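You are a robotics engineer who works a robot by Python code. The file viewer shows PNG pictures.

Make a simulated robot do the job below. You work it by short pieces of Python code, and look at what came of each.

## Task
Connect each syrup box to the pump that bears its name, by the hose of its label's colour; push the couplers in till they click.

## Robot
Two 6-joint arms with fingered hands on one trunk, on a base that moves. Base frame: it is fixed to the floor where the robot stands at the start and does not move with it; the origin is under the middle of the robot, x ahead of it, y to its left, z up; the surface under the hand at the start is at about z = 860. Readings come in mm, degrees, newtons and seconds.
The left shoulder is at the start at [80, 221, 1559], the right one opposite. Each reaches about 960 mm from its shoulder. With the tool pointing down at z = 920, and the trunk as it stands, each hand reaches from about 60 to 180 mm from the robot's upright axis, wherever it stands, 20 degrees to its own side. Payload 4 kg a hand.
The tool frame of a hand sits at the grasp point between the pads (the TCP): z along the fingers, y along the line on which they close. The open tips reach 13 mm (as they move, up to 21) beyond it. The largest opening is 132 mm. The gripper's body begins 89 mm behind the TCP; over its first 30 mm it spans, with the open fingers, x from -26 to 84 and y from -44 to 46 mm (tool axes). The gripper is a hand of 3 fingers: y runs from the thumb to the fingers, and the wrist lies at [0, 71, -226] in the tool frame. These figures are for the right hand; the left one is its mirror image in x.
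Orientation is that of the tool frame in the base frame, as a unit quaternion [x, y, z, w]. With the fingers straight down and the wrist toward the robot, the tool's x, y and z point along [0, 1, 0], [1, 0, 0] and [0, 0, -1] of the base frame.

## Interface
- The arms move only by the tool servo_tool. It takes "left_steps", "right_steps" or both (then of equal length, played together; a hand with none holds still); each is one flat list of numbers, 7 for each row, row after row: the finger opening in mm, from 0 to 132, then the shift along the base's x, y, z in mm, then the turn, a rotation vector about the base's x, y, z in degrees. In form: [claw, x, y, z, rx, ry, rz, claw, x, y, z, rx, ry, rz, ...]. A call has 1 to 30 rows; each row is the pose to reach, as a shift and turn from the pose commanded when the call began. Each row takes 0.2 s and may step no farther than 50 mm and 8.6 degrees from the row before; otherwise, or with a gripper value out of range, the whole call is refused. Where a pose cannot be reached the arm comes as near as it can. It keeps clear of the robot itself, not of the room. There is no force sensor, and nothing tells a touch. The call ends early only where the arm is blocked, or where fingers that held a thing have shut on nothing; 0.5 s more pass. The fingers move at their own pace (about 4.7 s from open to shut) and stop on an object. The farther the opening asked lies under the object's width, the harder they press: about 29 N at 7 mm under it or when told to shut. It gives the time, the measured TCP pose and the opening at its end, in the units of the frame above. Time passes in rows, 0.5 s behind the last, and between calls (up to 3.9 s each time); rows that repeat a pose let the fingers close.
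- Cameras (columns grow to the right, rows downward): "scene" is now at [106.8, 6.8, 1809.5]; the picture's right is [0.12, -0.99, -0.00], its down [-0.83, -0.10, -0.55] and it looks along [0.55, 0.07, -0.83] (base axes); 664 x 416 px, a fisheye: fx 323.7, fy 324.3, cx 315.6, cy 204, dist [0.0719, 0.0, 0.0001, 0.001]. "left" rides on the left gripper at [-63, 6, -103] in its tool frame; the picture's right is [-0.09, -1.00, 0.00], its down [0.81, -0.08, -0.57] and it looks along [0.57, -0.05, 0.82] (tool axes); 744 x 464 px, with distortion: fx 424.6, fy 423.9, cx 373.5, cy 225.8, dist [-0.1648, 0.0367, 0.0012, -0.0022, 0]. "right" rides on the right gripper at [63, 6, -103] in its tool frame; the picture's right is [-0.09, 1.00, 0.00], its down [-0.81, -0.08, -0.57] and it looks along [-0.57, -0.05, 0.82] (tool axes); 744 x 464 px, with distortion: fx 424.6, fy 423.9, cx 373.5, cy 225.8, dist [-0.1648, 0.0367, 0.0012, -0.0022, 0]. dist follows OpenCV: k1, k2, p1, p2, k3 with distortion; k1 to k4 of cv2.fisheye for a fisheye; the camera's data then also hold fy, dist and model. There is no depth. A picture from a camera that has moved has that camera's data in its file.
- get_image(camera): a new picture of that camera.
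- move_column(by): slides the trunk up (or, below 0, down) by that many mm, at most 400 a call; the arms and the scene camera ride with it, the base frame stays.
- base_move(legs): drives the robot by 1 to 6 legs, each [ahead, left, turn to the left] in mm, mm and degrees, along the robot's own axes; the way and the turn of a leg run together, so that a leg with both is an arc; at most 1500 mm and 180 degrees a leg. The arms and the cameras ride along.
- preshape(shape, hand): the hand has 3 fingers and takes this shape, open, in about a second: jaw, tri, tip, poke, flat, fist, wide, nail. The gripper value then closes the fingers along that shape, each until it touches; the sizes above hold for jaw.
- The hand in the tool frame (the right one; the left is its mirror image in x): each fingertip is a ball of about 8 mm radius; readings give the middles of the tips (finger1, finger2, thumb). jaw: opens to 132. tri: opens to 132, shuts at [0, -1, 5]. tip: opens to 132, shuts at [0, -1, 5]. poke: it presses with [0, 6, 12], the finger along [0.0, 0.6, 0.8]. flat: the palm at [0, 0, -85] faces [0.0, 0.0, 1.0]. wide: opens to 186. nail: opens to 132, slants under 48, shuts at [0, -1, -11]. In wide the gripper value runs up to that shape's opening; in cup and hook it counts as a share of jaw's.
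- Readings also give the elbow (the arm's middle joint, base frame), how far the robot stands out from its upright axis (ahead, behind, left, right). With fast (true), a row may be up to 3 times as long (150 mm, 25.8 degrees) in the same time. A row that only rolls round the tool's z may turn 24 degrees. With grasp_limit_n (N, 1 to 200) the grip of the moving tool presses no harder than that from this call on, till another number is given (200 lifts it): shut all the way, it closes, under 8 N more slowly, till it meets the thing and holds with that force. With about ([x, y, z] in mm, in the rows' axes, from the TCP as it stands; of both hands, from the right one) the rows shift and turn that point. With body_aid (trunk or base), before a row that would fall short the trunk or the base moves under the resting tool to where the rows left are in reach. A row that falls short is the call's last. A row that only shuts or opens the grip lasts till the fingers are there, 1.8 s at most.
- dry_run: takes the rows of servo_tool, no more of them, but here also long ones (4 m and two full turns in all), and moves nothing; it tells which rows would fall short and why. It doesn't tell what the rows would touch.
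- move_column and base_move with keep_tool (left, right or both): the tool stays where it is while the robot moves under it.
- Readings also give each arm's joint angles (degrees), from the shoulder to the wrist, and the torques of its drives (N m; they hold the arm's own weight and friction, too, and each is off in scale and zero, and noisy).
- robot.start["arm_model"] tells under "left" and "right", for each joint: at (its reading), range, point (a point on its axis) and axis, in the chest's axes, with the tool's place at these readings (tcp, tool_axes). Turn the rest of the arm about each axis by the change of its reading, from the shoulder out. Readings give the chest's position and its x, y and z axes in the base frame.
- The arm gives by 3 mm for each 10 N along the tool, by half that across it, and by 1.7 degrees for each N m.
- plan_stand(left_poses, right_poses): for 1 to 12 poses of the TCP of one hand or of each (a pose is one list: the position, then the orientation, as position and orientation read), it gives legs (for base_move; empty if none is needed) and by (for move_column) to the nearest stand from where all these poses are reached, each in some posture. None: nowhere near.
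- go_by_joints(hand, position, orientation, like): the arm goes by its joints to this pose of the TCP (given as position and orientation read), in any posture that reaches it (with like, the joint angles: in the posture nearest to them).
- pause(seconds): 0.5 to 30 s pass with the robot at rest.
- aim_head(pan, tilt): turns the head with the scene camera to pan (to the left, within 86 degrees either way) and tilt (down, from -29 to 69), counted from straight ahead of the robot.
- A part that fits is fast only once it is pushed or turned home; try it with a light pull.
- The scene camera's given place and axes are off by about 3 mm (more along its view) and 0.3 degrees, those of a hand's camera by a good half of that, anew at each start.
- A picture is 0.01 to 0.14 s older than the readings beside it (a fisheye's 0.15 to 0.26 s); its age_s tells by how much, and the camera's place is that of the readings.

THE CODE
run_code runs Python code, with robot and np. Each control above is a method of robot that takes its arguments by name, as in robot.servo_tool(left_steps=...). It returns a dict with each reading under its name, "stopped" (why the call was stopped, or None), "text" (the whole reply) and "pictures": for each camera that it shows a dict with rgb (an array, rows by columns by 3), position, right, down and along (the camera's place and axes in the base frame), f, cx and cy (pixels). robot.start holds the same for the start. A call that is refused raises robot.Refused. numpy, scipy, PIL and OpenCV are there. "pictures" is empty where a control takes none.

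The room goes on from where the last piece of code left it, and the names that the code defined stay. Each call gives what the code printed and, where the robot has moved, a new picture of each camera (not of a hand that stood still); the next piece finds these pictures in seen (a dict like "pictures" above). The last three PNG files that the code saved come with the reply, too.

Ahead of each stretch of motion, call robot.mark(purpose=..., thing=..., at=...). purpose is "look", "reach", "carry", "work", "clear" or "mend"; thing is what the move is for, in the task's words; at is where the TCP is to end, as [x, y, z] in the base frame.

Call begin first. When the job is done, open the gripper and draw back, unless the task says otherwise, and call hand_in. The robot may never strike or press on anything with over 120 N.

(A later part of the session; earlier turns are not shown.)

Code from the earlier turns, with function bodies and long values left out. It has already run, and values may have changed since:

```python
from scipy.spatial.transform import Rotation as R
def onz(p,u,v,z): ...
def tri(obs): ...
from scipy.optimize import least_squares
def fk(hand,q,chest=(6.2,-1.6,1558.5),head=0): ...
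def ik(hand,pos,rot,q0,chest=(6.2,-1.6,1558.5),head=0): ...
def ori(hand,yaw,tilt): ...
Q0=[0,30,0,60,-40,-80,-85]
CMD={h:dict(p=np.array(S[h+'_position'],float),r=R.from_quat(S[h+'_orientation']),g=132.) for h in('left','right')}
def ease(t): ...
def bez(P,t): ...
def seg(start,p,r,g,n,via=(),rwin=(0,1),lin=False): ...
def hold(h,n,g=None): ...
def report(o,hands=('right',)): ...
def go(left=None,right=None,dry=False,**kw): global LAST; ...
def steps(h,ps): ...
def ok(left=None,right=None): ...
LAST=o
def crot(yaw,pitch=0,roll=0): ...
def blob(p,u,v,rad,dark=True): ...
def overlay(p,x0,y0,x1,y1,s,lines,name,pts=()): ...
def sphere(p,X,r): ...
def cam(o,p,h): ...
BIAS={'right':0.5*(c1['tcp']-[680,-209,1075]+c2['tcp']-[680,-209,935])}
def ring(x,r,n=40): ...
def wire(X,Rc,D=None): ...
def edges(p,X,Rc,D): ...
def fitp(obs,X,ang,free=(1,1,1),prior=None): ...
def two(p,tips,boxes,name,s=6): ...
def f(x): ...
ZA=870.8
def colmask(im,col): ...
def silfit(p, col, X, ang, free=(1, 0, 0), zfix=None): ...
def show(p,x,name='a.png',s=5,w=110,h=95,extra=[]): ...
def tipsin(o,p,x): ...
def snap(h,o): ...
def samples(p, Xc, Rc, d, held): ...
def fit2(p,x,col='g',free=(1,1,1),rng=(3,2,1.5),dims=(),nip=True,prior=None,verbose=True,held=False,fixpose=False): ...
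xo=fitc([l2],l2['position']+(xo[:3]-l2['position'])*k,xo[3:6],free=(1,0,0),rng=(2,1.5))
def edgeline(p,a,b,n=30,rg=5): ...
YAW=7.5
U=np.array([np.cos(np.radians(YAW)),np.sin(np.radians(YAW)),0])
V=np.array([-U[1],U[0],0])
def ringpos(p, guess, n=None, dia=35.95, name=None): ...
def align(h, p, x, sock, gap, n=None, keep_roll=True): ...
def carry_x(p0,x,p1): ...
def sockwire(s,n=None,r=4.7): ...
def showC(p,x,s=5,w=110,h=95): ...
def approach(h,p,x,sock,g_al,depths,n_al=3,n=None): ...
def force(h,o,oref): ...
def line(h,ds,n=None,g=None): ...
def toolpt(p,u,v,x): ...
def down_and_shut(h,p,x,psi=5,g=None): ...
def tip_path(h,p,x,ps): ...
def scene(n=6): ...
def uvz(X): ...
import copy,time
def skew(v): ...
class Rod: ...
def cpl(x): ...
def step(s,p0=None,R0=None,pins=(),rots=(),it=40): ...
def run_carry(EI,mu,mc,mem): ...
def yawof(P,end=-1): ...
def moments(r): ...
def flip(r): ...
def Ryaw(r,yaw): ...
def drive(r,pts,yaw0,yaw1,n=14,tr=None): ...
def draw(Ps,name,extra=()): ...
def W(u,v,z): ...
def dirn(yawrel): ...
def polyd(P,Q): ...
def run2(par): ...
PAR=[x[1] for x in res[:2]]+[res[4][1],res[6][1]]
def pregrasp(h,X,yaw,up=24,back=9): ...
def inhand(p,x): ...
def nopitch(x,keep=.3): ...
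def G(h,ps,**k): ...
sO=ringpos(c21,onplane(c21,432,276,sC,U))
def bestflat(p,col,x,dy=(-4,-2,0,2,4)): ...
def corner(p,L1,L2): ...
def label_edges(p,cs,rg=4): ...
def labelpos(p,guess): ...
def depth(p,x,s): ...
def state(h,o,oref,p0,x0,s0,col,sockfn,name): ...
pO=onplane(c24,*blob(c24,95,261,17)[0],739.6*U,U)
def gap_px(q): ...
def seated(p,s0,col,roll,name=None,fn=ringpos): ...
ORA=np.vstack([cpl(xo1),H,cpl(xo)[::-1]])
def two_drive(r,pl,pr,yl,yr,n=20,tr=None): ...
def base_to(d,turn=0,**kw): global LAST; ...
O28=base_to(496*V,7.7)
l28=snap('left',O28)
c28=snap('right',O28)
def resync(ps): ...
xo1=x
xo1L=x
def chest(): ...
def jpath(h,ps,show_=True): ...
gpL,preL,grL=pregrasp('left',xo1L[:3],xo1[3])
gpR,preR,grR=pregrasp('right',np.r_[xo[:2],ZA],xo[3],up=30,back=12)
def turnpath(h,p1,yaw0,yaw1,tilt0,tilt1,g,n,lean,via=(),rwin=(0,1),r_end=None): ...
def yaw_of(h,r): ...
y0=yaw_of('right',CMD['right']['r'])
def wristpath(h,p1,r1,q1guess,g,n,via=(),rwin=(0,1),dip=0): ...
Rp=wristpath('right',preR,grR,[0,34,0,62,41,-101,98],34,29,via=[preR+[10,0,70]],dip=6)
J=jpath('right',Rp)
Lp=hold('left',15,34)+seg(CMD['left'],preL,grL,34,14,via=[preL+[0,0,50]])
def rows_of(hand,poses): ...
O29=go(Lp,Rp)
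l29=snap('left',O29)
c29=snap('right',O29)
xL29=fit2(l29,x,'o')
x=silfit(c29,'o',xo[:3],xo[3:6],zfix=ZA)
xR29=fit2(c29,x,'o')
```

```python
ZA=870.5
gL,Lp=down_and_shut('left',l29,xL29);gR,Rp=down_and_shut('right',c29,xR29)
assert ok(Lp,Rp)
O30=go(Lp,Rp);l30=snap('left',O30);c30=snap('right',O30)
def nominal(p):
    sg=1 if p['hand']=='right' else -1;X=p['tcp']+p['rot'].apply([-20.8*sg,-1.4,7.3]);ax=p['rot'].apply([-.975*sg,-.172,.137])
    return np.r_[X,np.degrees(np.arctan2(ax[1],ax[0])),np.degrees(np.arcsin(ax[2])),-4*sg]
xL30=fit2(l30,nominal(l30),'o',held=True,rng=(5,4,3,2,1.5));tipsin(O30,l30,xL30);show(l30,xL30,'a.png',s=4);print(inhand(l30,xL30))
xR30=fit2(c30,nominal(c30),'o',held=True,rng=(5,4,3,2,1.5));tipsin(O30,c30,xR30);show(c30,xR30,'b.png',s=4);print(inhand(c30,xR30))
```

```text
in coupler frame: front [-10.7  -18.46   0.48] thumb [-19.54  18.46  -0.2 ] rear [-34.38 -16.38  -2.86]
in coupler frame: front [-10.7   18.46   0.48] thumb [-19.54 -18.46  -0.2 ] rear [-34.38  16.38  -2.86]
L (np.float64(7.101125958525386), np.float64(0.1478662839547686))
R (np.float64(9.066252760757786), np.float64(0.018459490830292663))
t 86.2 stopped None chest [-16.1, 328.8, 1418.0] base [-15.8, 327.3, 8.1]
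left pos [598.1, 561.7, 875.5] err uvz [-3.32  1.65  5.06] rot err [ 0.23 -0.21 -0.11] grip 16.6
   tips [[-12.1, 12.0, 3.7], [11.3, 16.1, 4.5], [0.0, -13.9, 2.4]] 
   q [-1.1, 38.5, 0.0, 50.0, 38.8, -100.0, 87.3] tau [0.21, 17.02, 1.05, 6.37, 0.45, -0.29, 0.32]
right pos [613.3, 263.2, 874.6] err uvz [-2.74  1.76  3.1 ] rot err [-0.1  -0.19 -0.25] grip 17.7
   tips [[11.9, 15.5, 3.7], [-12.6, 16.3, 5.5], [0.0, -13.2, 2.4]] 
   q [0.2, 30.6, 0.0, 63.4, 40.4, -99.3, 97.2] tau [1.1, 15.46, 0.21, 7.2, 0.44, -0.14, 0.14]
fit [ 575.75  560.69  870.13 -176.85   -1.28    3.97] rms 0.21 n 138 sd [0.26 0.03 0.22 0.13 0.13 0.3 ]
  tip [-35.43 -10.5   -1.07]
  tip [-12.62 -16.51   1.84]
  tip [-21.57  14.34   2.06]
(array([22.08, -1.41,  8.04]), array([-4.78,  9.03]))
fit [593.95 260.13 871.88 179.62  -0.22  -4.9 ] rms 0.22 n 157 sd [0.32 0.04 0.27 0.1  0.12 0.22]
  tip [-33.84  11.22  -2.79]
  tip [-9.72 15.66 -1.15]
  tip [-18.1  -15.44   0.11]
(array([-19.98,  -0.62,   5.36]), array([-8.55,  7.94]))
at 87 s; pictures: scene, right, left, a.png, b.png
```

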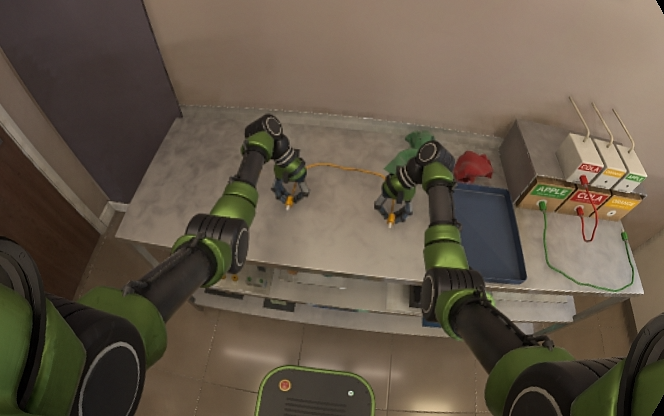

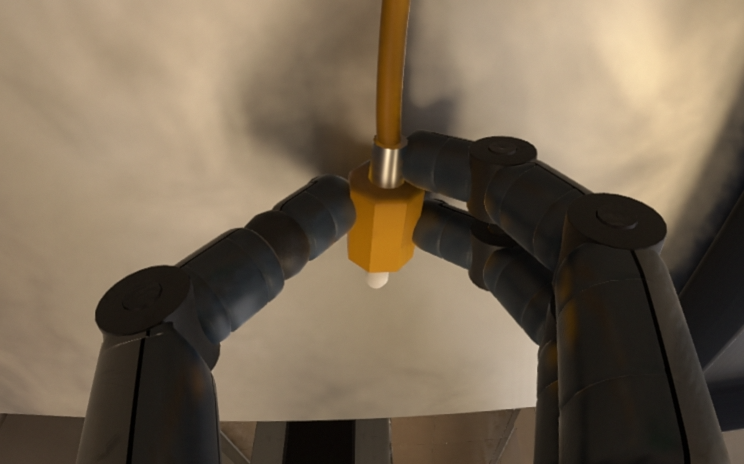

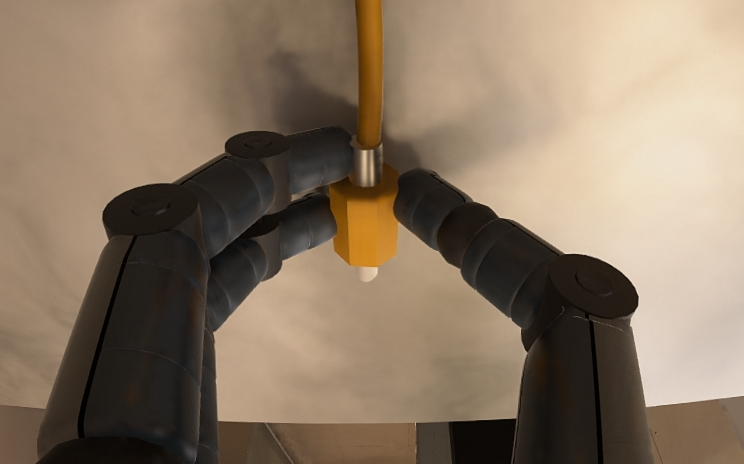

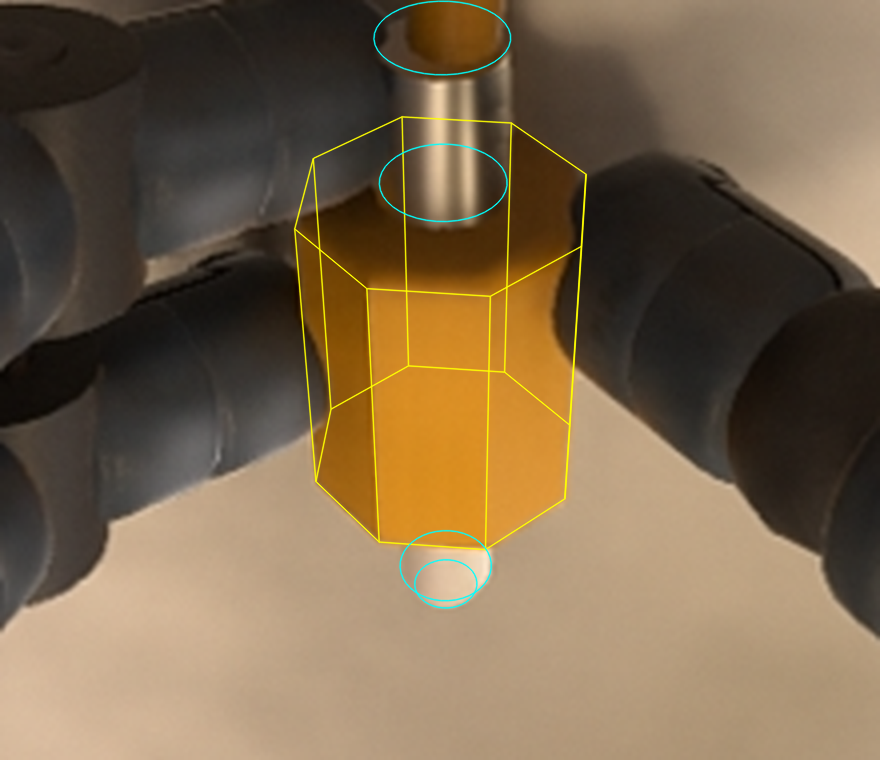

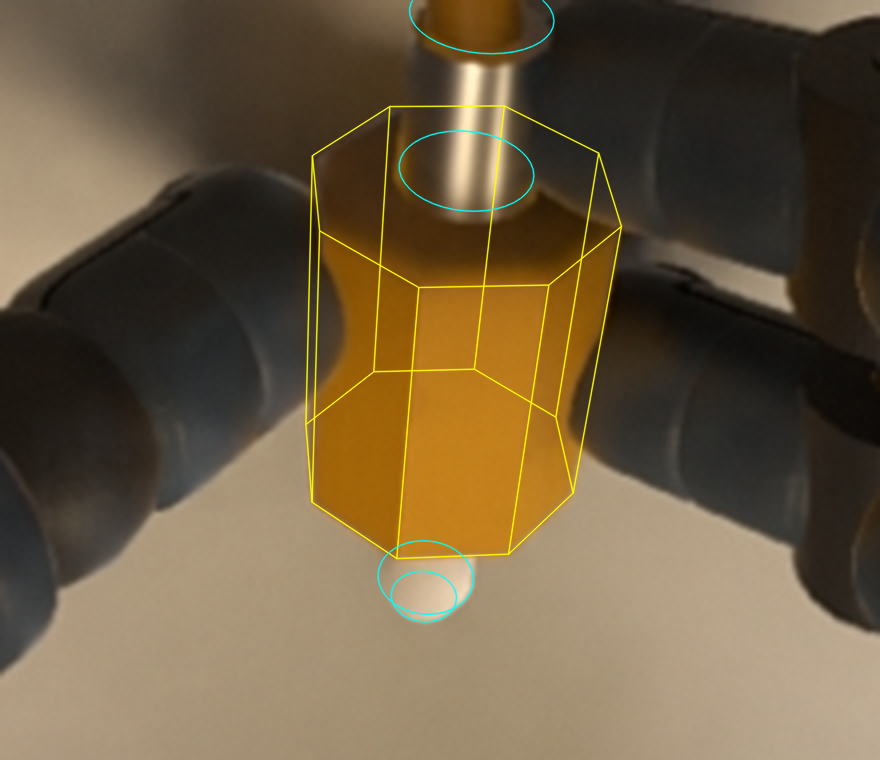

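```python
eL=W(620,455,1135);eR=W(620,125,1135)
rL=ori('left',YAW-5,22);rR=ori('right',YAW+8.5,22)
pL0,pR0=CMD['left']['p'],CMD['right']['p']
Lp=wristpath('left',eL,rL,[0,35,0,100,-45,-110,-110],0,30,via=[pL0+[0,0,190],eL+35*V+20*U-[0,0,30]],rwin=(.04,1),dip=8)
Rp=wristpath('right',eR,rR,[0,35,0,100,-45,-110,-110],0,30,via=[pR0+[0,0,190],eR-15*V+20*U-[0,0,30]],rwin=(.04,1),dip=8)
JL=jpath('left',Lp);JR=jpath('right',Rp);print(ok(Lp,Rp))
print([round(np.degrees(np.arccos(-r.apply([0,0,1])[2]))) for p,r,g in Rp])
print('wrist gap',[round(np.linalg.norm(a[0]+a[1].apply([0,71,-226])-b[0]-b[1].apply([0,71,-226]))) for a,b in zip(Lp,Rp)])
print('cam gap',[round(np.linalg.norm(a[0]+a[1].apply([-84,0,-103])-b[0]-b[1].apply([84,0,-103]))) for a,b in zip(Lp,Rp)])
Ruv=R.from_euler('z',-YAW,degrees=True);Ps=[]
for par in PAR[:2]+[(5e5,.1,200,.6),(3e6,.4,100,1)]:
    r=Rod(ORA,*par[:3]);r.mem=par[3];r.step();tr=[]
    for (pl,rl,_),(pr,rr,_) in zip(Lp+Lp[-1:]*3,Rp+Rp[-1:]*3):
        dl=rl*CMD['left']['r'].inv();dr=rr*CMD['right']['r'].inv()
        tr.append(r.step(uvz(pl+dl.apply(xL30[:3]-pL0)),Ruv*dl*Ruv.inv(),pins=[(r.n,uvz(pr+dr.apply(xR30[:3]-pR0)))],rots=[(r.n-1,Ruv*dr*Ruv.inv())]))
    print([int(t[:,2].min()) for t in tr[::3]],max(t[:,0].max() for t in tr),tr[-1][9])
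    Ps+=[(tr[8]-[0,800,0],(0,0,255)),(tr[16]-[0,800,0],(0,200,200)),(tr[-1]-[0,800,0],(255,160,0))]
draw(Ps,'a.png')
```

```text
left [ -1.43  41.1    0.    44.06  38.79 -97.6   85.73] [ -20.68   26.68    0.    112.24  -51.58 -115.   -100.84] 0.0 16.86
right [  0.65  31.99   0.    60.13  40.37 -98.37  95.79] [  -9.21   24.9     0.    118.09  -45.19 -113.78 -110.5 ] 0.0 0.0
left 
 [[  -1.   48.   32.   39.  -98.   86.    0.]
 [  -4.   62.   10.   32. -101.   72.    0.]
 [  -6.   69.    2.   24. -109.   56.    4.]
 [  -8.   71.    2.   15. -115.   38.   31.]
 [  -9.   72.    2.    4. -115.   14.   83.]
 [  -9.   74.    2.  -10. -115.  -15.  112.]
 [  -9.   76.    2.  -23. -115.  -44.  115.]
 [ -12.   77.    2.  -34. -115.  -69.  100.]
 [ -15.   78.    2.  -44. -115.  -88.   78.]
 [ -18.   77.    2.  -51. -115. -103.   56.]] [ -22.   82.    2.  -45. -102.  -67.  201.] min q5 -115.0 max e 200.8
right 
 [[   1.   29.   66.   40.  -98.   96.    0.]
 [  -2.   20.   86.   34. -101.   81.    0.]
 [  -3.   15.  100.   26. -105.   61.    0.]
 [  -4.   11.  110.   17. -109.   39.    0.]
 [  -4.   10.  117.    7. -112.   14.    0.]
 [  -3.   10.  121.   -4. -114.  -11.    0.]
 [  -2.   11.  124.  -14. -114.  -36.    0.]
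 [  -3.   14.  125.  -24. -114.  -60.    0.]
 [  -5.   18.  124.  -33. -114.  -81.    0.]
 [  -8.   22.  121.  -41. -114. -100.    0.]] [  -9.   25.  118.  -45. -114. -111.    0.] min q5 -113.8 max e 0.0
L (np.float64(15.13253779452452), np.float64(64.30890987727544))
R (np.float64(15.224468028144875), np.float64(8.412117655436289))
left hand would fall short: row 6, 7, 8, 9, 10, 11, 12, 13, 14, 15, 16, 17, 18, 19, 20, 21, 22, 23, 24, 25, 26, 27, 28, 29, 30 (row 6: joint 5 at its end (1 is at the shoulder); short by 9.0 mm and 3.0 degrees; the last pose is in reach with the trunk moved by 50.0 mm; with body_aid the robot looks for a place from which the rows are in reach)
left fingertips at the last pose, as now bent (base frame): [[543.0, 520.0, 1131.0], [566.0, 517.0, 1139.0], [552.0, 547.0, 1137.0]]
right fingertips at the last pose, as now bent (base frame): [[583.0, 217.0, 1130.0], [605.0, 225.0, 1138.0], [601.0, 193.0, 1136.0]]
False
[5, 2, 8, 15, 21, 27, 32, 37, 41, 45, 49, 52, 54, 55, 56, 57, 57, 57, 56, 54, 52, 49, 46, 43, 40, 36, 33, 29, 25, 22]
wrist gap [439, 432, 424, 417, 411, 408, 406, 405, 406, 407, 408, 410, 412, 413, 414, 414, 413, 410, 405, 398, 389, 378, 365, 351, 336, 320, 304, 288, 273, 209]
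cam gap [284, 271, 254, 238, 223, 210, 199, 190, 183, 179, 178, 180, 185, 192, 203, 216, 231, 247, 264, 280, 295, 308, 320, 330, 337, 342, 344, 345, 345, 357]
[863, 863, 863, 863, 873, 901, 930, 955, 979, 1001, 975] 822.2408208634163 [510.18 290.7  973.63]
[863, 863, 863, 863, 876, 904, 934, 961, 987, 1011, 981] 822.1802478142457 [501.92 290.7  978.62]
[863, 863, 863, 863, 863, 885, 912, 934, 954, 968, 957] 827.6438599379833 [554.41 289.09 957.44]
[863, 863, 864, 883, 891, 923, 961, 997, 1026, 1051, 1022] 821.0498870775583 [ 460.48  290.92 1019.71]
at 91 s; pictures: scene, a.png
```

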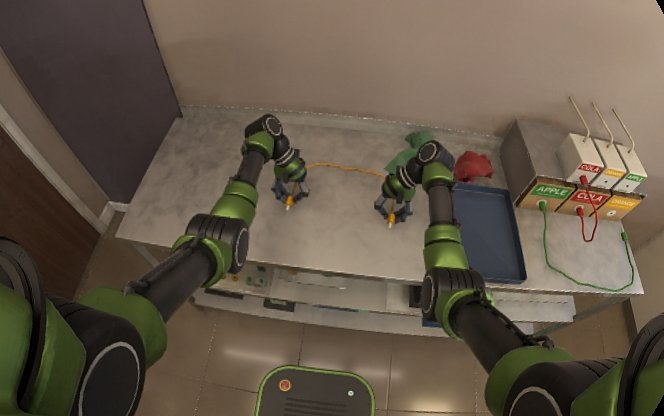

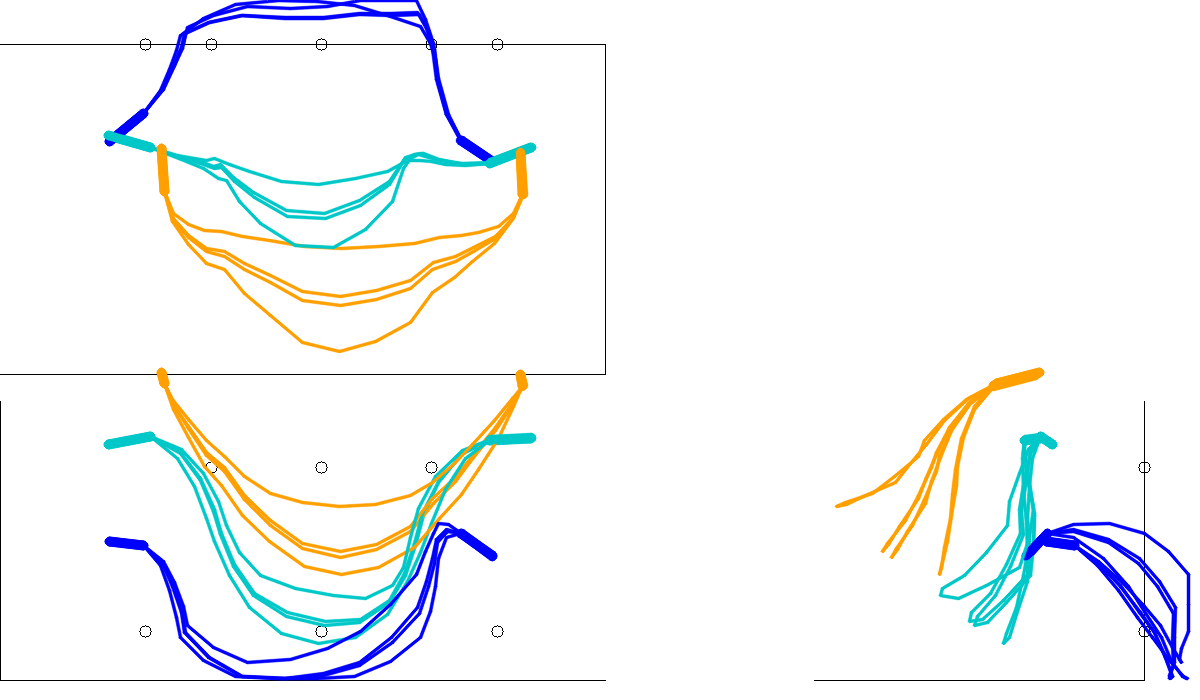

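```python
def plan_turn(dz,zend,lean,tilt):
    saved=copy.deepcopy(CMD);global LAST;L0=LAST;LAST=dict(LAST);LAST['chest position']=np.array(L0['chest position'])+[0,0,dz]
    for h in CMD: CMD[h]['p']=CMD[h]['p']+[0,0,dz]
    eL=W(640,455,zend);eR=W(640,125,zend)
    yl=yaw_of('left',CMD['left']['r'])%360;yr=yaw_of('right',CMD['right']['r'])%360-360
    Lp=turnpath('left',eL,yl,YAW-5,8,tilt,0,28,lean,via=[W(670,500,1075)]);Rp=turnpath('right',eR,yr,YAW+8.5,8,tilt,0,28,lean,via=[W(660,135,1075)])
    JL=jpath('left',Lp,False);JR=jpath('right',Rp,False);print(dz,zend,lean,tilt,[(J[:,4].min().round(1),J[:,6].max().round(1),J[-1,4].round()) for J in(JL,JR)],steps('left',Lp),steps('right',Rp))
    CMD.update(saved);LAST=L0;return Lp,Rp
for lean in(30,36,42):
    for zend,tilt in((1160,10),(1180,14)): plan_turn(160,zend,lean,tilt)
```

```text
160 1160 30 10 [(np.float64(-115.0), np.float64(22.7), np.float64(-111.0)), (np.float64(-115.0), np.float64(20.0), np.float64(-105.0))] (np.float64(7.010459082226831), np.float64(7.480379746528122)) (np.float64(6.760182152530492), np.float64(7.933084522073927))
160 1180 30 14 [(np.float64(-115.0), np.float64(24.5), np.float64(-111.0)), (np.float64(-115.0), np.float64(22.8), np.float64(-105.0))] (np.float64(8.154479952832178), np.float64(7.46849841706311)) (np.float64(7.88537681111423), np.float64(7.9195920759083185))
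160 1160 36 10 [(np.float64(-115.0), np.float64(10.6), np.float64(-111.0)), (np.float64(-115.0), np.float64(1.1), np.float64(-105.0))] (np.float64(7.010459082226831), np.float64(7.6676166928702525)) (np.float64(6.760182152530492), np.float64(8.093614247398945))
160 1180 36 14 [(np.float64(-115.0), np.float64(11.3), np.float64(-111.0)), (np.float64(-115.0), np.float64(2.9), np.float64(-105.0))] (np.float64(8.154479952832178), np.float64(7.643129473984392)) (np.float64(7.88537681111423), np.float64(8.066238027622376))
160 1160 42 10 [(np.float64(-115.0), np.float64(1.8), np.float64(-111.0)), (np.float64(-111.9), np.float64(0.0), np.float64(-105.0))] (np.float64(7.010459082226831), np.float64(7.935055735696154)) (np.float64(6.760182152530492), np.float64(8.327623935336021))
160 1180 42 14 [(np.float64(-115.0), np.float64(1.6), np.float64(-111.0)), (np.float64(-112.0), np.float64(0.0), np.float64(-105.0))] (np.float64(8.154479952832178), np.float64(7.895427360561127)) (np.float64(7.88537681111423), np.float64(8.284571369616891))
at 91 s; pictures: none, as the robot has not moved
```

```python
def autolean(h,ps,lim=-111.5):
    q=np.array(LAST[h+'_joint angles']);need=[];a=0.
    for p,r,g in ps:
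        a=max(0,a-8)
        while True:
            qq,e=ik(h,p,R.from_rotvec(-V*np.radians(a))*r,q,*chest())
            if (e<.01 and qq[5]>=lim) or a>75: break
            a+=1
        q=qq;need.append(a)
    need=np.array(need);t=np.arange(1,len(ps)+1)/len(ps)
    from scipy.optimize import linprog
    Bm=np.stack([np.sin(np.pi*k*t) for k in(1,2,3,4)],1);s=linprog(Bm.sum(0),A_ub=-Bm[:-1],b_ub=-need[:-1],bounds=[(None,None)]*4);L=Bm@s.x
    print(h,need.astype(int),'\n',L.round().astype(int));return [(p,R.from_rotvec(-V*np.radians(a))*r,g) for (p,r,g),a in zip(ps,L)]
def plan_turn(dz,zend,tilt):
    saved=copy.deepcopy(CMD);global LAST;L0=LAST;LAST=dict(LAST);LAST['chest position']=np.array(L0['chest position'])+[0,0,dz]
    for h in CMD: CMD[h]['p']=CMD[h]['p']+[0,0,dz]
    eL=W(640,455,zend);eR=W(640,125,zend)
    yl=yaw_of('left',CMD['left']['r'])%360;yr=yaw_of('right',CMD['right']['r'])%360-360
    Lp=autolean('left',turnpath('left',eL,yl,YAW-5,8,tilt,0,29,0,via=[W(680,505,1050)]));Rp=autolean('right',turnpath('right',eR,yr,YAW+8.5,8,tilt,0,29,0,via=[W(675,135,1050)]))
    JL=jpath('left',Lp,False);JR=jpath('right',Rp,False);print([(J[:,4].min().round(1),J[:,6].max().round(1),J[-1,4].round()) for J in(JL,JR)],steps('left',Lp),steps('right',Rp))
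    print('cam gap',min(round(np.linalg.norm(a[0]+a[1].apply([-84,0,-103])-b[0]-b[1].apply([84,0,-103]))) for a,b in zip(Lp,Rp)))
    CMD.update(saved);LAST=L0;return Lp,Rp
Lp,Rp=plan_turn(150,1160,13)
```

```text
left [ 0  0  0  0  0  0  0  1 26 29 32 34 36 37 37 37 37 36 34 32 30 26 23 19 14 10  6  2  0] 
 [ 0  0  2  4  7 11 16 21 26 31 35 38 40 40 40 39 38 36 34 32 30 28 25 22 19 15 10  5  0]
right [ 0  0  0  0  0 11 18 23 28 31 34 36 37 38 38 38 37 35 32 29 26 21 16 11  6  1  0  0  0] 
 [ 1  2  3  6  9 13 18 23 28 33 36 39 41 42 41 40 38 35 32 29 26 23 20 17 14 10  7  4  0]
[(np.float64(-111.5), np.float64(0.0), np.float64(-111.0)), (np.float64(-111.4), np.float64(0.0), np.float64(-105.0))] (np.float64(7.999286589948316), np.float64(8.288371124281516)) (np.float64(7.589855349224434), np.float64(8.532663586171887))
cam gap 139
at 91 s; pictures: none, as the robot has not moved
```

```python
robot.mark(purpose='carry',thing='orange hose to the ORANGE pump and box',at=W(705,-492,1060).tolist())
def column(dz):
    global LAST
    o=robot.move_column(by=dz);LAST=o
    for h in CMD: CMD[h]['p']=CMD[h]['p']+[0,0,dz]
    report(o,('left','right'));return o
column(150)
assert ok(Lp,Rp)
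O31=go(Lp,Rp);l31=snap('left',O31);c31=snap('right',O31)
xL31=fit2(l31,carry_x(l30,xL30,l31),'o',held=True,rng=(4,3,2,1.5));show(l31,xL31,'a.png',s=4);print(inhand(l31,xL31))
xR31=fit2(c31,carry_x(c30,xR30,c31),'o',held=True,rng=(4,3,2,1.5));show(c31,xR31,'b.png',s=4);print(inhand(c31,xR31))
```

```text
t 93.3 stopped None chest [-13.9, 328.3, 1568.0] base [-15.8, 327.3, 8.1]
left pos [599.3, 561.2, 1022.4] err uvz [-2.2   1.    1.96] rot err [ 0.1   0.03 -0.33] grip 16.6
   tips [[-12.1, 12.0, 3.7], [11.3, 16.1, 4.5], [0.0, -13.9, 2.4]] 
   q [-1.1, 38.5, 0.0, 49.5, 38.9, -99.9, 87.1] tau [-0.33, 19.54, 2.0, 7.28, 0.44, -0.34, 0.37]
right pos [614.4, 262.5, 1024.0] err uvz [-1.74  0.92  2.5 ] rot err [-0.11 -0.07 -0.25] grip 17.8
   tips [[11.9, 15.5, 3.7], [-12.6, 16.3, 5.5], [0.0, -13.2, 2.4]] 
   q [0.2, 30.6, 0.0, 63.1, 40.4, -99.2, 97.1] tau [1.06, 16.26, 0.09, 7.64, 0.51, -0.28, 0.24]
L (np.float64(7.999286589948316), np.float64(8.288371124281516))
R (np.float64(7.589855349224434), np.float64(8.532663586171887))
t 100.1 stopped None chest [-15.4, 327.0, 1569.4] base [-15.8, 327.3, 8.1]
left pos [572.5, 535.3, 1163.0] err uvz [-2.53  0.99  3.  ] rot err [-0.17  0.13  0.02] grip 16.6
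   tips [[-12.1, 12.0, 3.7], [11.3, 16.1, 4.5], [0.0, -13.9, 2.4]] 
   q [-18.9, 24.3, 0.0, 96.6, -45.6, -111.7, -92.9] tau [0.33, 16.15, 1.2, 6.63, -0.56, 0.24, 0.43]
right pos [617.5, 206.7, 1163.1] err uvz [-0.8  -0.67  3.1 ] rot err [ 0.05 -0.1  -0.03] grip 17.8
   tips [[11.9, 15.5, 3.7], [-12.6, 16.3, 5.5], [0.0, -13.2, 2.4]] 
   q [-9.2, 20.7, 0.0, 102.1, -42.1, -105.6, -102.1] tau [0.5, 14.45, 0.18, 7.44, -0.3, 0.23, 0.25]
fit [ 596.49  537.8  1159.95    7.72    3.86    3.78] rms 0.18 n 156 sd [0.27 0.04 0.2  0.11 0.12 0.24]
(array([22.11, -1.6 ,  8.31]), array([-5.18,  8.94]))
fit [ 638.21  211.76 1161.33    6.66    5.35   -5.38] rms 0.18 n 151 sd [0.3  0.07 0.21 0.1  0.11 0.28]
(array([-20.11,  -1.16,   5.81]), array([-9.26,  7.58]))
at 100 s; pictures: scene, right, left, a.png, b.png
```

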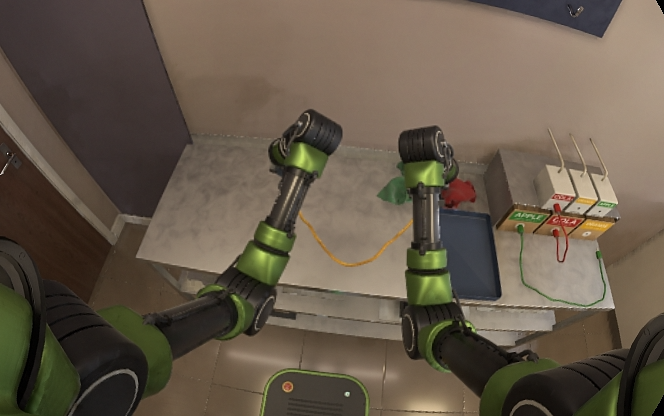

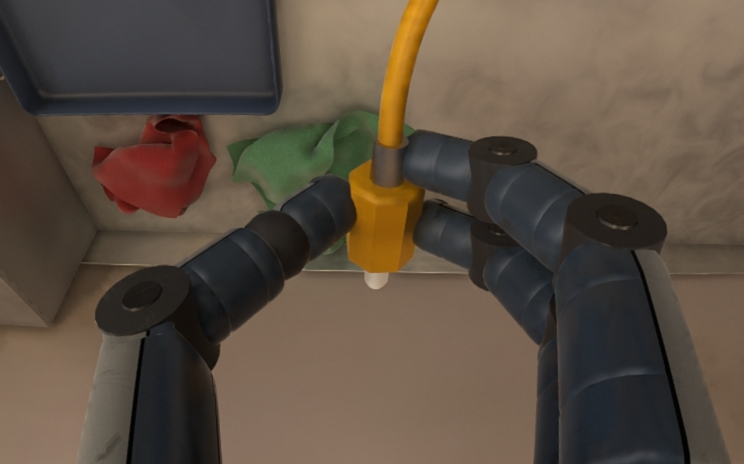

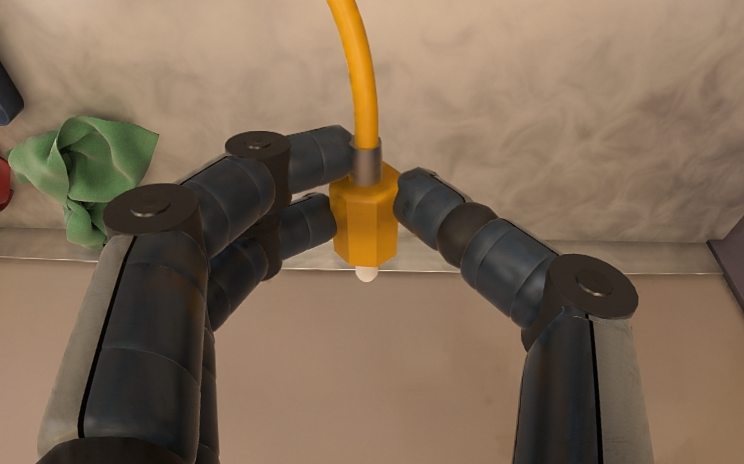

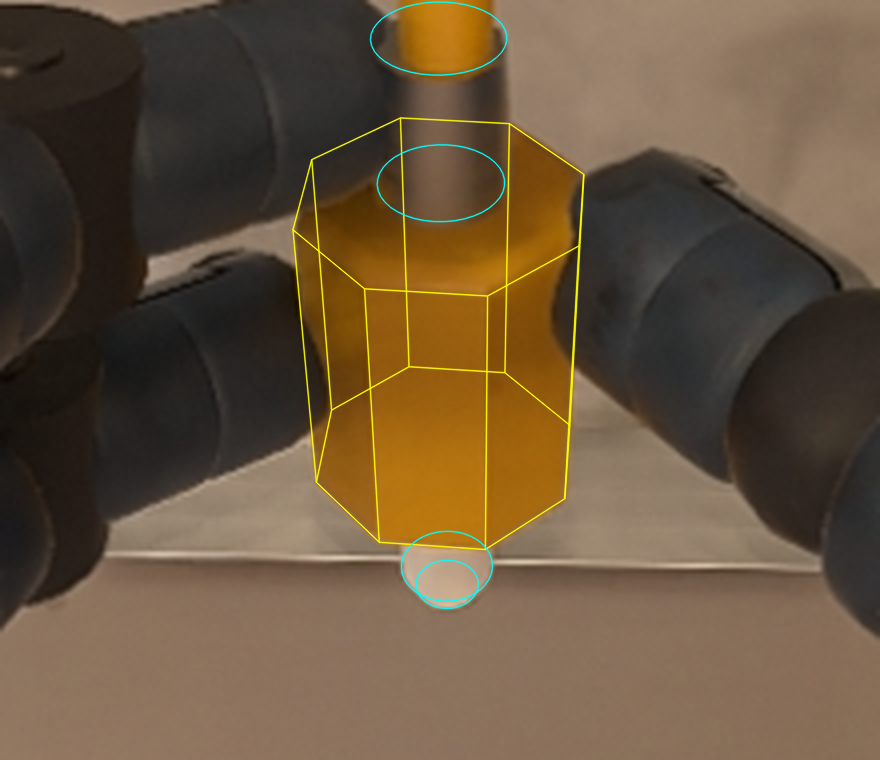

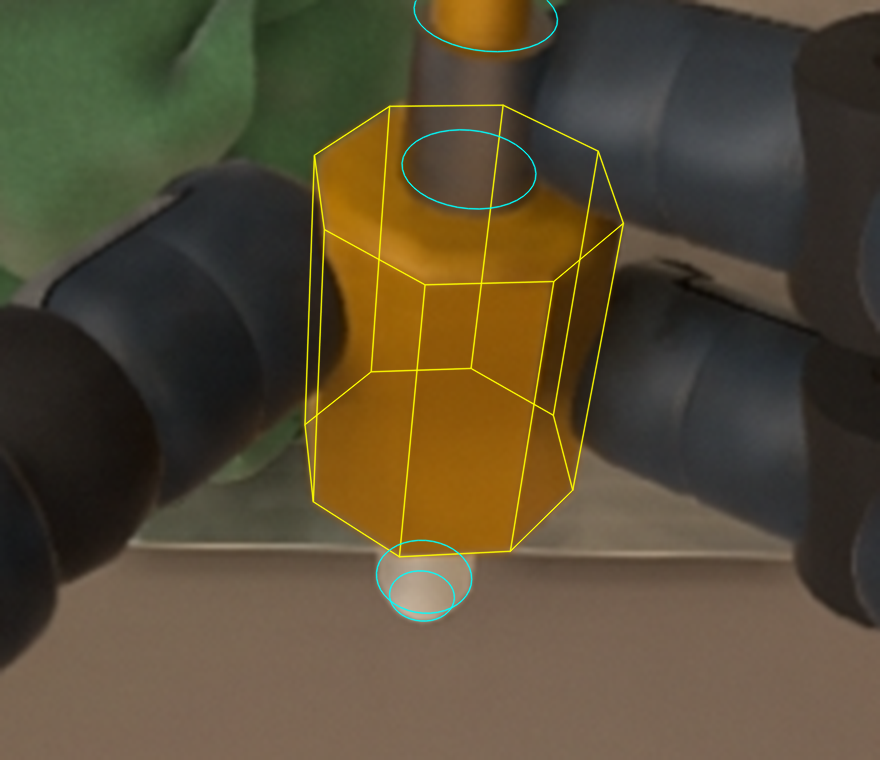

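```python
b=uvz(np.r_[LAST['robot x, y, heading'][:2],0]);print(b,uvz(LAST['chest position']))
ch=W(42,-598,1469)
print(ik('right',W(728,-655,910),ori('right',YAW+9,8),Q0,ch,7.5),ik('left',W(728,-490,1060),ori('left',YAW-5,9),Q0,ch,7.5),ik('right',W(728,-595,1060),ori('right',YAW+9,8),Q0,ch,7.5))
O32=base_to((42-b[0])*U+(-598-b[1])*V,-0.6);l32=snap('left',O32);c32=snap('right',O32);resync([l32,c32])
print(uvz(np.r_[O32['robot x, y, heading'][:2],0]),uvz(l32['tcp']),uvz(c32['tcp']))
```

```text
[ 27.06 326.56   0.  ] [  27.41  326.21 1569.4 ]
(array([-21.76,  41.98,   0.  ,  40.52, -40.67, -86.48, -70.24]), 1.8748180763818558e-13) (array([ -17.65,   38.76,    0.  ,   71.42,  -42.96, -106.48,  -88.16]), 2.2336846549062703e-13) (array([ -26.78,   46.19,    0.  ,   57.91,  -42.14, -106.06,  -80.76]), 2.9766529061381887e-13)
t 105.3 stopped None chest [120.8, -584.7, 1568.0] base [114.2, -586.2, 7.7]
left pos [709.0, -378.1, 1163.9] err uvz [3.05 4.53 3.9 ] rot err [0.08 0.14 0.22] grip 16.6
   tips [[-12.1, 12.0, 3.7], [11.3, 16.1, 4.5], [0.0, -13.9, 2.4]] 
   q [-18.9, 24.3, 0.0, 96.6, -45.6, -111.6, -92.9] tau [0.73, 15.42, 1.36, 7.05, -0.63, 0.16, 0.35]
right pos [751.6, -707.9, 1162.2] err uvz [4.54 1.98 2.2 ] rot err [ 0.18 -0.08  0.16] grip 17.8
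   tips [[11.9, 15.5, 3.7], [-12.6, 16.3, 5.5], [0.0, -13.2, 2.4]] 
   q [-9.2, 20.7, 0.0, 102.0, -42.1, -105.6, -102.0] tau [0.6, 14.42, 0.17, 7.72, -0.24, 0.21, 0.1]
left shift [6.2  2.97 1.24]
right shift [ 6.17  0.89 -0.11]
[  36.71 -596.09    0.  ] [ 653.93 -467.28 1164.24] [ 653.28 -799.58 1162.19]
at 105 s; pictures: scene, right, left
```

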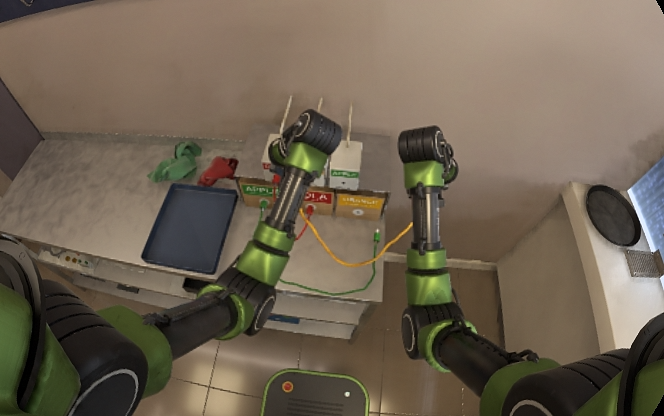

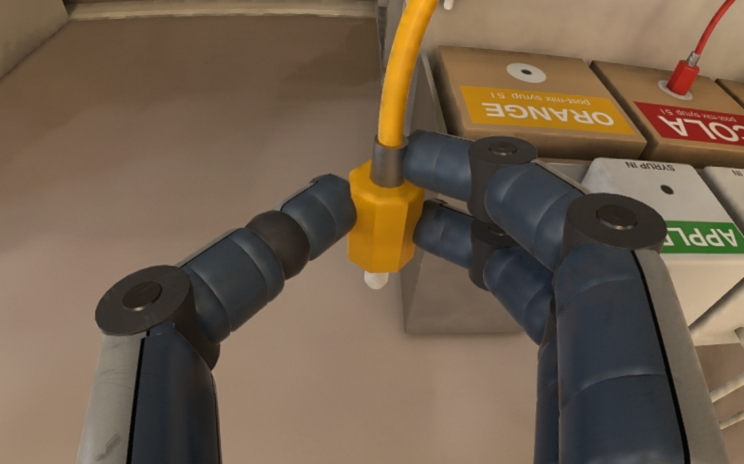

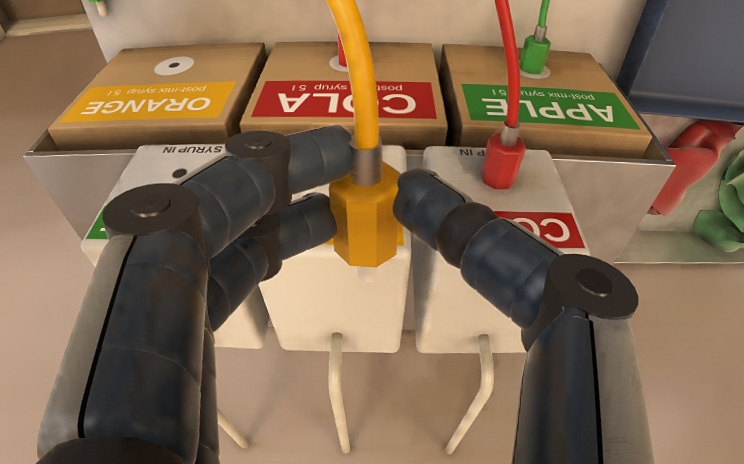

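```python
sOl=ringpos(l32,sO);sOr=ringpos(c32,sO)
X,e=tri([(l32,*blob(l32,180,173,7)[0]),(c32,*blob(c32,667,189,9)[0])]);print('APPLE pump',uvz(X),e)
assert np.linalg.norm(sOl-sO)<5
column(-100)
pp=dict(l32);pp['tcp']=l32['tcp']+[0,0,-100];pp['position']=l32['position']+[0,0,-100];xx=carry_x(l31,xL31,pp)
tp,tr_=align('left',pp,xx,pO,12)
Lp=seg(CMD['left'],tp,tr_,0,6,via=[tp-18*U])
Rp=seg(CMD['right'],W(660,-790,1010),ori('right',YAW+9.2,10),0,6)
assert ok(Lp,Rp) and (tip_path('left',pp,xx,Lp)@U).max()<731
O33=go(Lp,Rp);l33=snap('left',O33)
xL33=fit2(l33,carry_x(l31,xL31,l33),'o',held=True);s33=labelpos(l33,pO);align('left',l33,xL33,s33,0);print(inhand(l33,xL33));show(l33,xL33,extra=sockwire(s33))
```

```text
ring [ 816.46 -548.7   906.94] uv 737.86 -650.58 n 120 rms 0.11
ring [ 817.55 -551.55  905.84] uv 738.56 -653.54 n 120 rms 0.05
APPLE pump [ 739.62 -591.61 1054.09] [0.05, 0.05]
t 107.3 stopped None chest [117.8, -580.0, 1469.5] base [114.2, -585.7, 7.7]
left pos [706.8, -377.2, 1065.5] err uvz [-5.21  2.73  4.26] rot err [-0.23  0.11 -0.03] grip 16.6
   tips [[-12.1, 12.0, 3.7], [11.3, 16.1, 4.5], [0.0, -13.9, 2.4]] 
   q [-18.9, 24.3, 0.0, 96.6, -45.6, -111.7, -92.9] tau [0.51, 15.05, 1.86, 6.95, -0.66, 0.19, 0.39]
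right pos [750.6, -703.4, 1064.0] err uvz [-2.04  5.68  4.11] rot err [-0.11 -0.02 -0.01] grip 17.8
   tips [[11.9, 15.5, 3.7], [-12.6, 16.3, 5.5], [0.0, -13.2, 2.4]] 
   q [-9.2, 20.7, 0.0, 102.1, -42.1, -105.5, -102.0] tau [1.46, 13.28, -0.16, 7.52, -0.18, 0.36, 0.15]
tip-socket uvz [-45.15  24.28   6.85] turn [-0.51  3.84  0.  ]
L (np.float64(9.540461495728193), np.float64(0.8328546935412926))
R (np.float64(11.041803901510486), np.float64(0.7020130993601081))
t 109.0 stopped None chest [119.2, -580.6, 1469.8] base [114.2, -585.7, 7.7]
left pos [745.0, -395.3, 1059.4] err uvz [-3.09  4.08  2.28] rot err [-0.38 -0.29  0.16] grip 16.6
   tips [[-12.1, 12.0, 3.7], [11.3, 16.1, 4.5], [0.0, -13.9, 2.4]] 
   q [-19.6, 31.8, 0.0, 83.9, -43.9, -111.4, -90.5] tau [1.17, 18.68, 1.6, 7.21, -0.57, 0.13, 0.4]
right pos [755.5, -691.6, 1014.2] err uvz [-1.24  5.7   4.2 ] rot err [ 0.18 -0.06 -0.18] grip 17.8
   tips [[11.9, 15.5, 3.7], [-12.6, 16.3, 5.5], [0.0, -13.2, 2.4]] 
   q [-10.3, 20.5, 0.0, 93.8, -41.1, -101.6, -98.1] tau [0.54, 14.38, 0.1, 7.79, -0.21, 0.23, 0.19]
fit [ 767.85 -393.19 1054.96    7.59    0.37    3.81] rms 0.23 n 153 sd [0.32 0.03 0.27 0.1  0.13 0.27]
label [ 739.78 -491.01 1053.98] n [19 24 24 24] rms 0.1
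tip-socket uvz [-12.64   1.     1.07] turn [-0.05  0.37 -0.09]
(array([21.93, -1.54,  7.96]), array([-5.11,  8.81]))
at 109 s; pictures: scene, right, left, a.png
```

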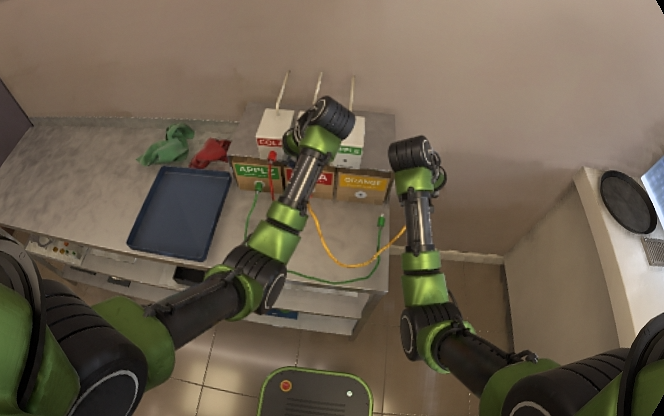

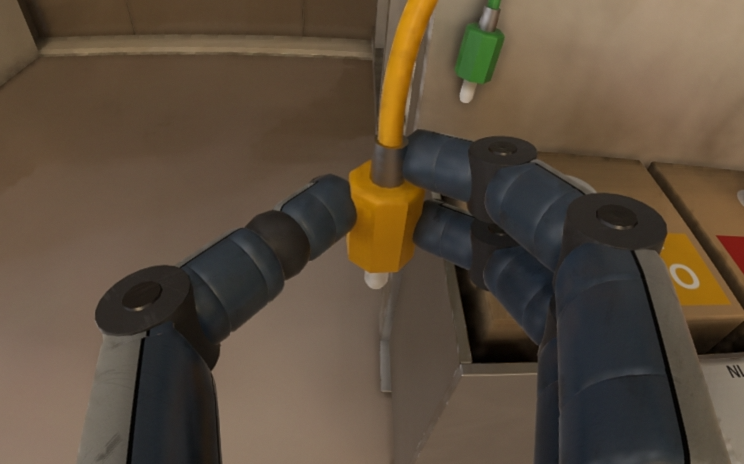

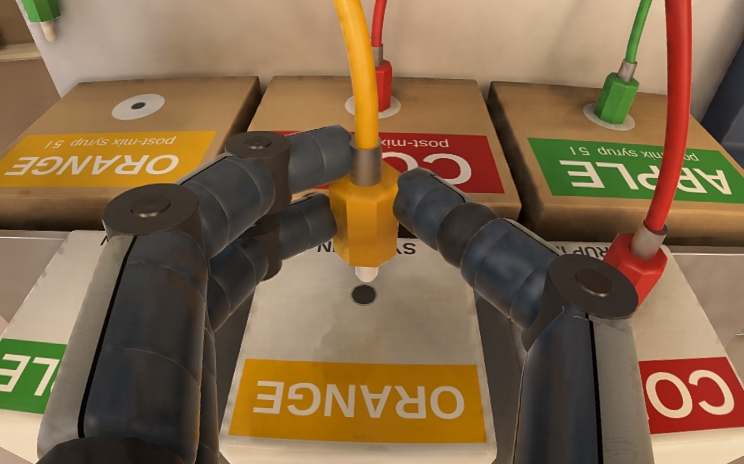

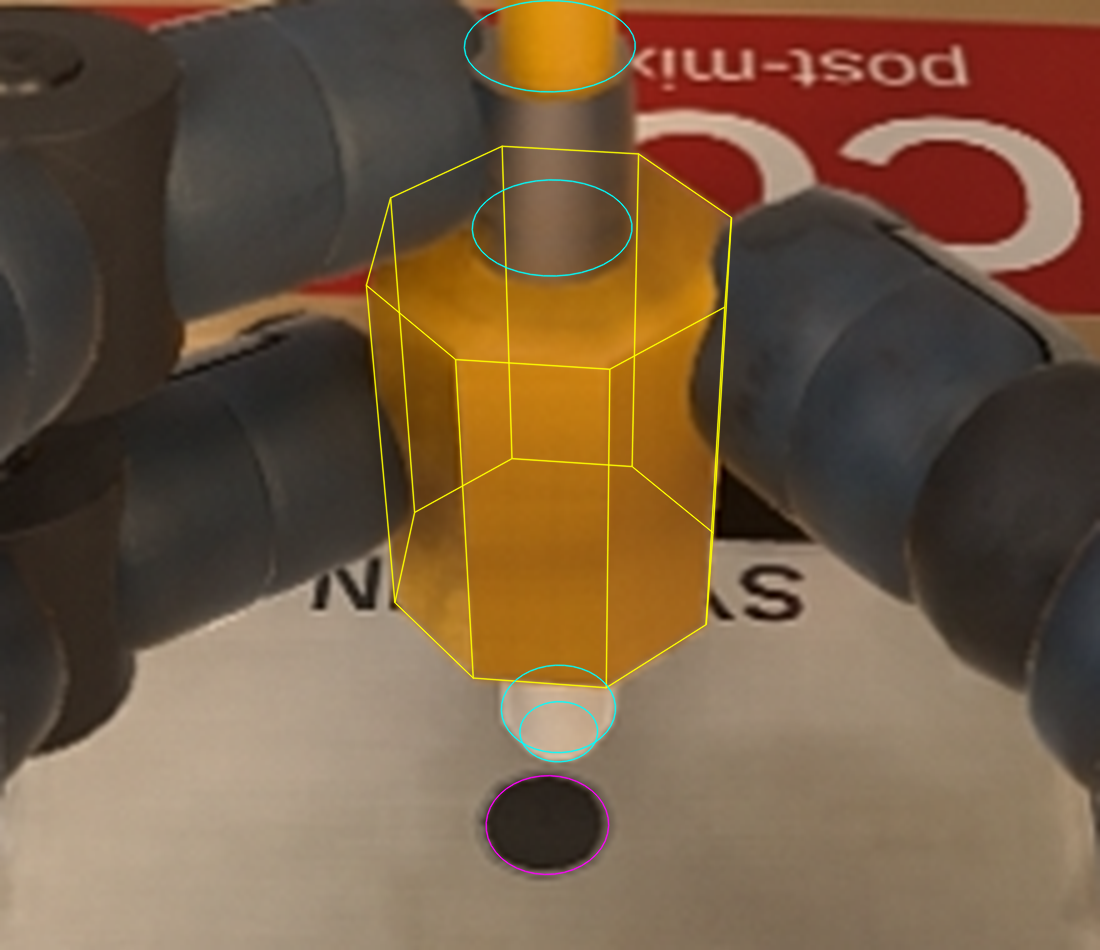

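```python
def toward(p,s,d): v=p['position']-s;return s+d*v/np.linalg.norm(v)
Lp=approach('left',l33,nopitch(xL33),toward(l33,s33,.6),3.,[1,4.5,8],n_al=3)
robot.mark(purpose='work',thing='orange hose coupler into the ORANGE pump',at=(Lp[-1][0]+9*U+BIAS['left']).tolist())
o=G('left',Lp);p,x,d,F=state('left',o,O33,l33,xL33,s33,'o',labelpos,'a.png');print('DEPTH',d,F)
assert d>3 and F<9
o=G('left',line('left',[4,8,12,15,17.5,19,19]));p,x,d,F=state('left',o,O33,p,x,s33,'o',labelpos,'b.png');print('DEPTH',d,F);pa=p
assert d>16 and F>17
o=G('left',line('left',[-4.5,-9,-13.2,-13.2]));p,x,d,F=state('left',o,O33,p,x,s33,'o',labelpos,'c.png');print('DEPTH',d,F)
```

```text
tip-socket uvz [-12.16   0.98   0.71] turn [-0.01  0.11 -0.09]
t 110.6 stopped None chest [118.7, -580.0, 1468.4] base [114.1, -585.7, 7.7]
left pos [761.6, -393.8, 1058.5] err uvz [-6.6   4.33  2.01] rot err [-0.36  0.17  0.02] grip 16.6
   tips [[-12.1, 12.0, 3.7], [11.3, 16.1, 4.5], [0.0, -13.9, 2.4]] 
   q [-19.0, 35.0, 0.0, 78.4, -43.2, -109.6, -89.7] tau [0.96, 20.51, 1.9, 7.54, -0.62, 0.97, 0.67]
force by hand uvz [ 3.68 -0.68  0.22]
fit [ 784.65 -391.88 1054.13    7.5    -0.19    3.84] rms 0.25 n 144 sd [0.29 0.05 0.25 0.15 0.01 0.28]
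label [ 738.53 -490.62 1053.85] n [19 23 19 18] rms 0.11
tip-socket uvz [ 5.44 -0.3   0.21] turn [ 0.03 -0.19  0.  ]
DEPTH 5.717697697061359 3.6836409402780332
t 112.2 stopped None chest [112.8, -580.5, 1468.1] base [113.9, -585.7, 7.7]
left pos [774.5, -393.2, 1059.6] err uvz [-12.74   3.24   3.11] rot err [-0.36  0.74 -0.1 ] grip 16.9
   tips [[-12.1, 12.0, 3.7], [11.3, 16.1, 4.5], [0.0, -13.9, 2.4]] 
   q [-18.5, 37.8, 0.0, 73.3, -42.5, -108.1, -88.9] tau [2.07, 27.96, 1.6, 8.49, -0.99, 4.99, 2.26]
force by hand uvz [22.44 -2.19 -1.85]
fit [ 795.48 -390.89 1055.61    7.23   -0.76    4.54] rms 0.18 n 146 sd [0.23 0.04 0.21 0.14 0.01 0.21]
label [ 739.16 -491.36 1054.3 ] n [18 21 15  2] rms 0.19
tip-socket uvz [15.66 -0.09  1.07] turn [ 0.1  -0.75  0.27]
DEPTH 16.964653876870695 22.44167714175935
t 113.3 stopped None chest [120.9, -580.8, 1469.2] base [114.6, -585.7, 7.7]
left pos [773.1, -391.2, 1060.3] err uvz [-0.66  5.4   3.81] rot err [-0.36  0.05  0.02] grip 16.6
   tips [[-12.1, 12.0, 3.7], [11.3, 16.1, 4.5], [0.0, -13.9, 2.4]] 
   q [-18.7, 36.1, 0.0, 76.7, -43.0, -108.7, -89.3] tau [-0.66, 17.53, 1.52, 7.37, -0.43, -0.79, 0.0]
force by hand uvz [-4.78 -0.76  1.85]
fit [ 795.65 -389.47 1056.      7.27   -0.08    4.38] rms 0.17 n 155 sd [0.23 0.04 0.2  0.14 0.01 0.22]
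label [ 739.36 -489.92 1054.75] n [18 23 17  3] rms 0.13
tip-socket uvz [15.82 -0.12  1.21] turn [ 0.01 -0.08  0.23]
DEPTH 17.109383671541078 -4.782544026217091
at 113 s; pictures: scene, left, a.png, b.png, c.png
```

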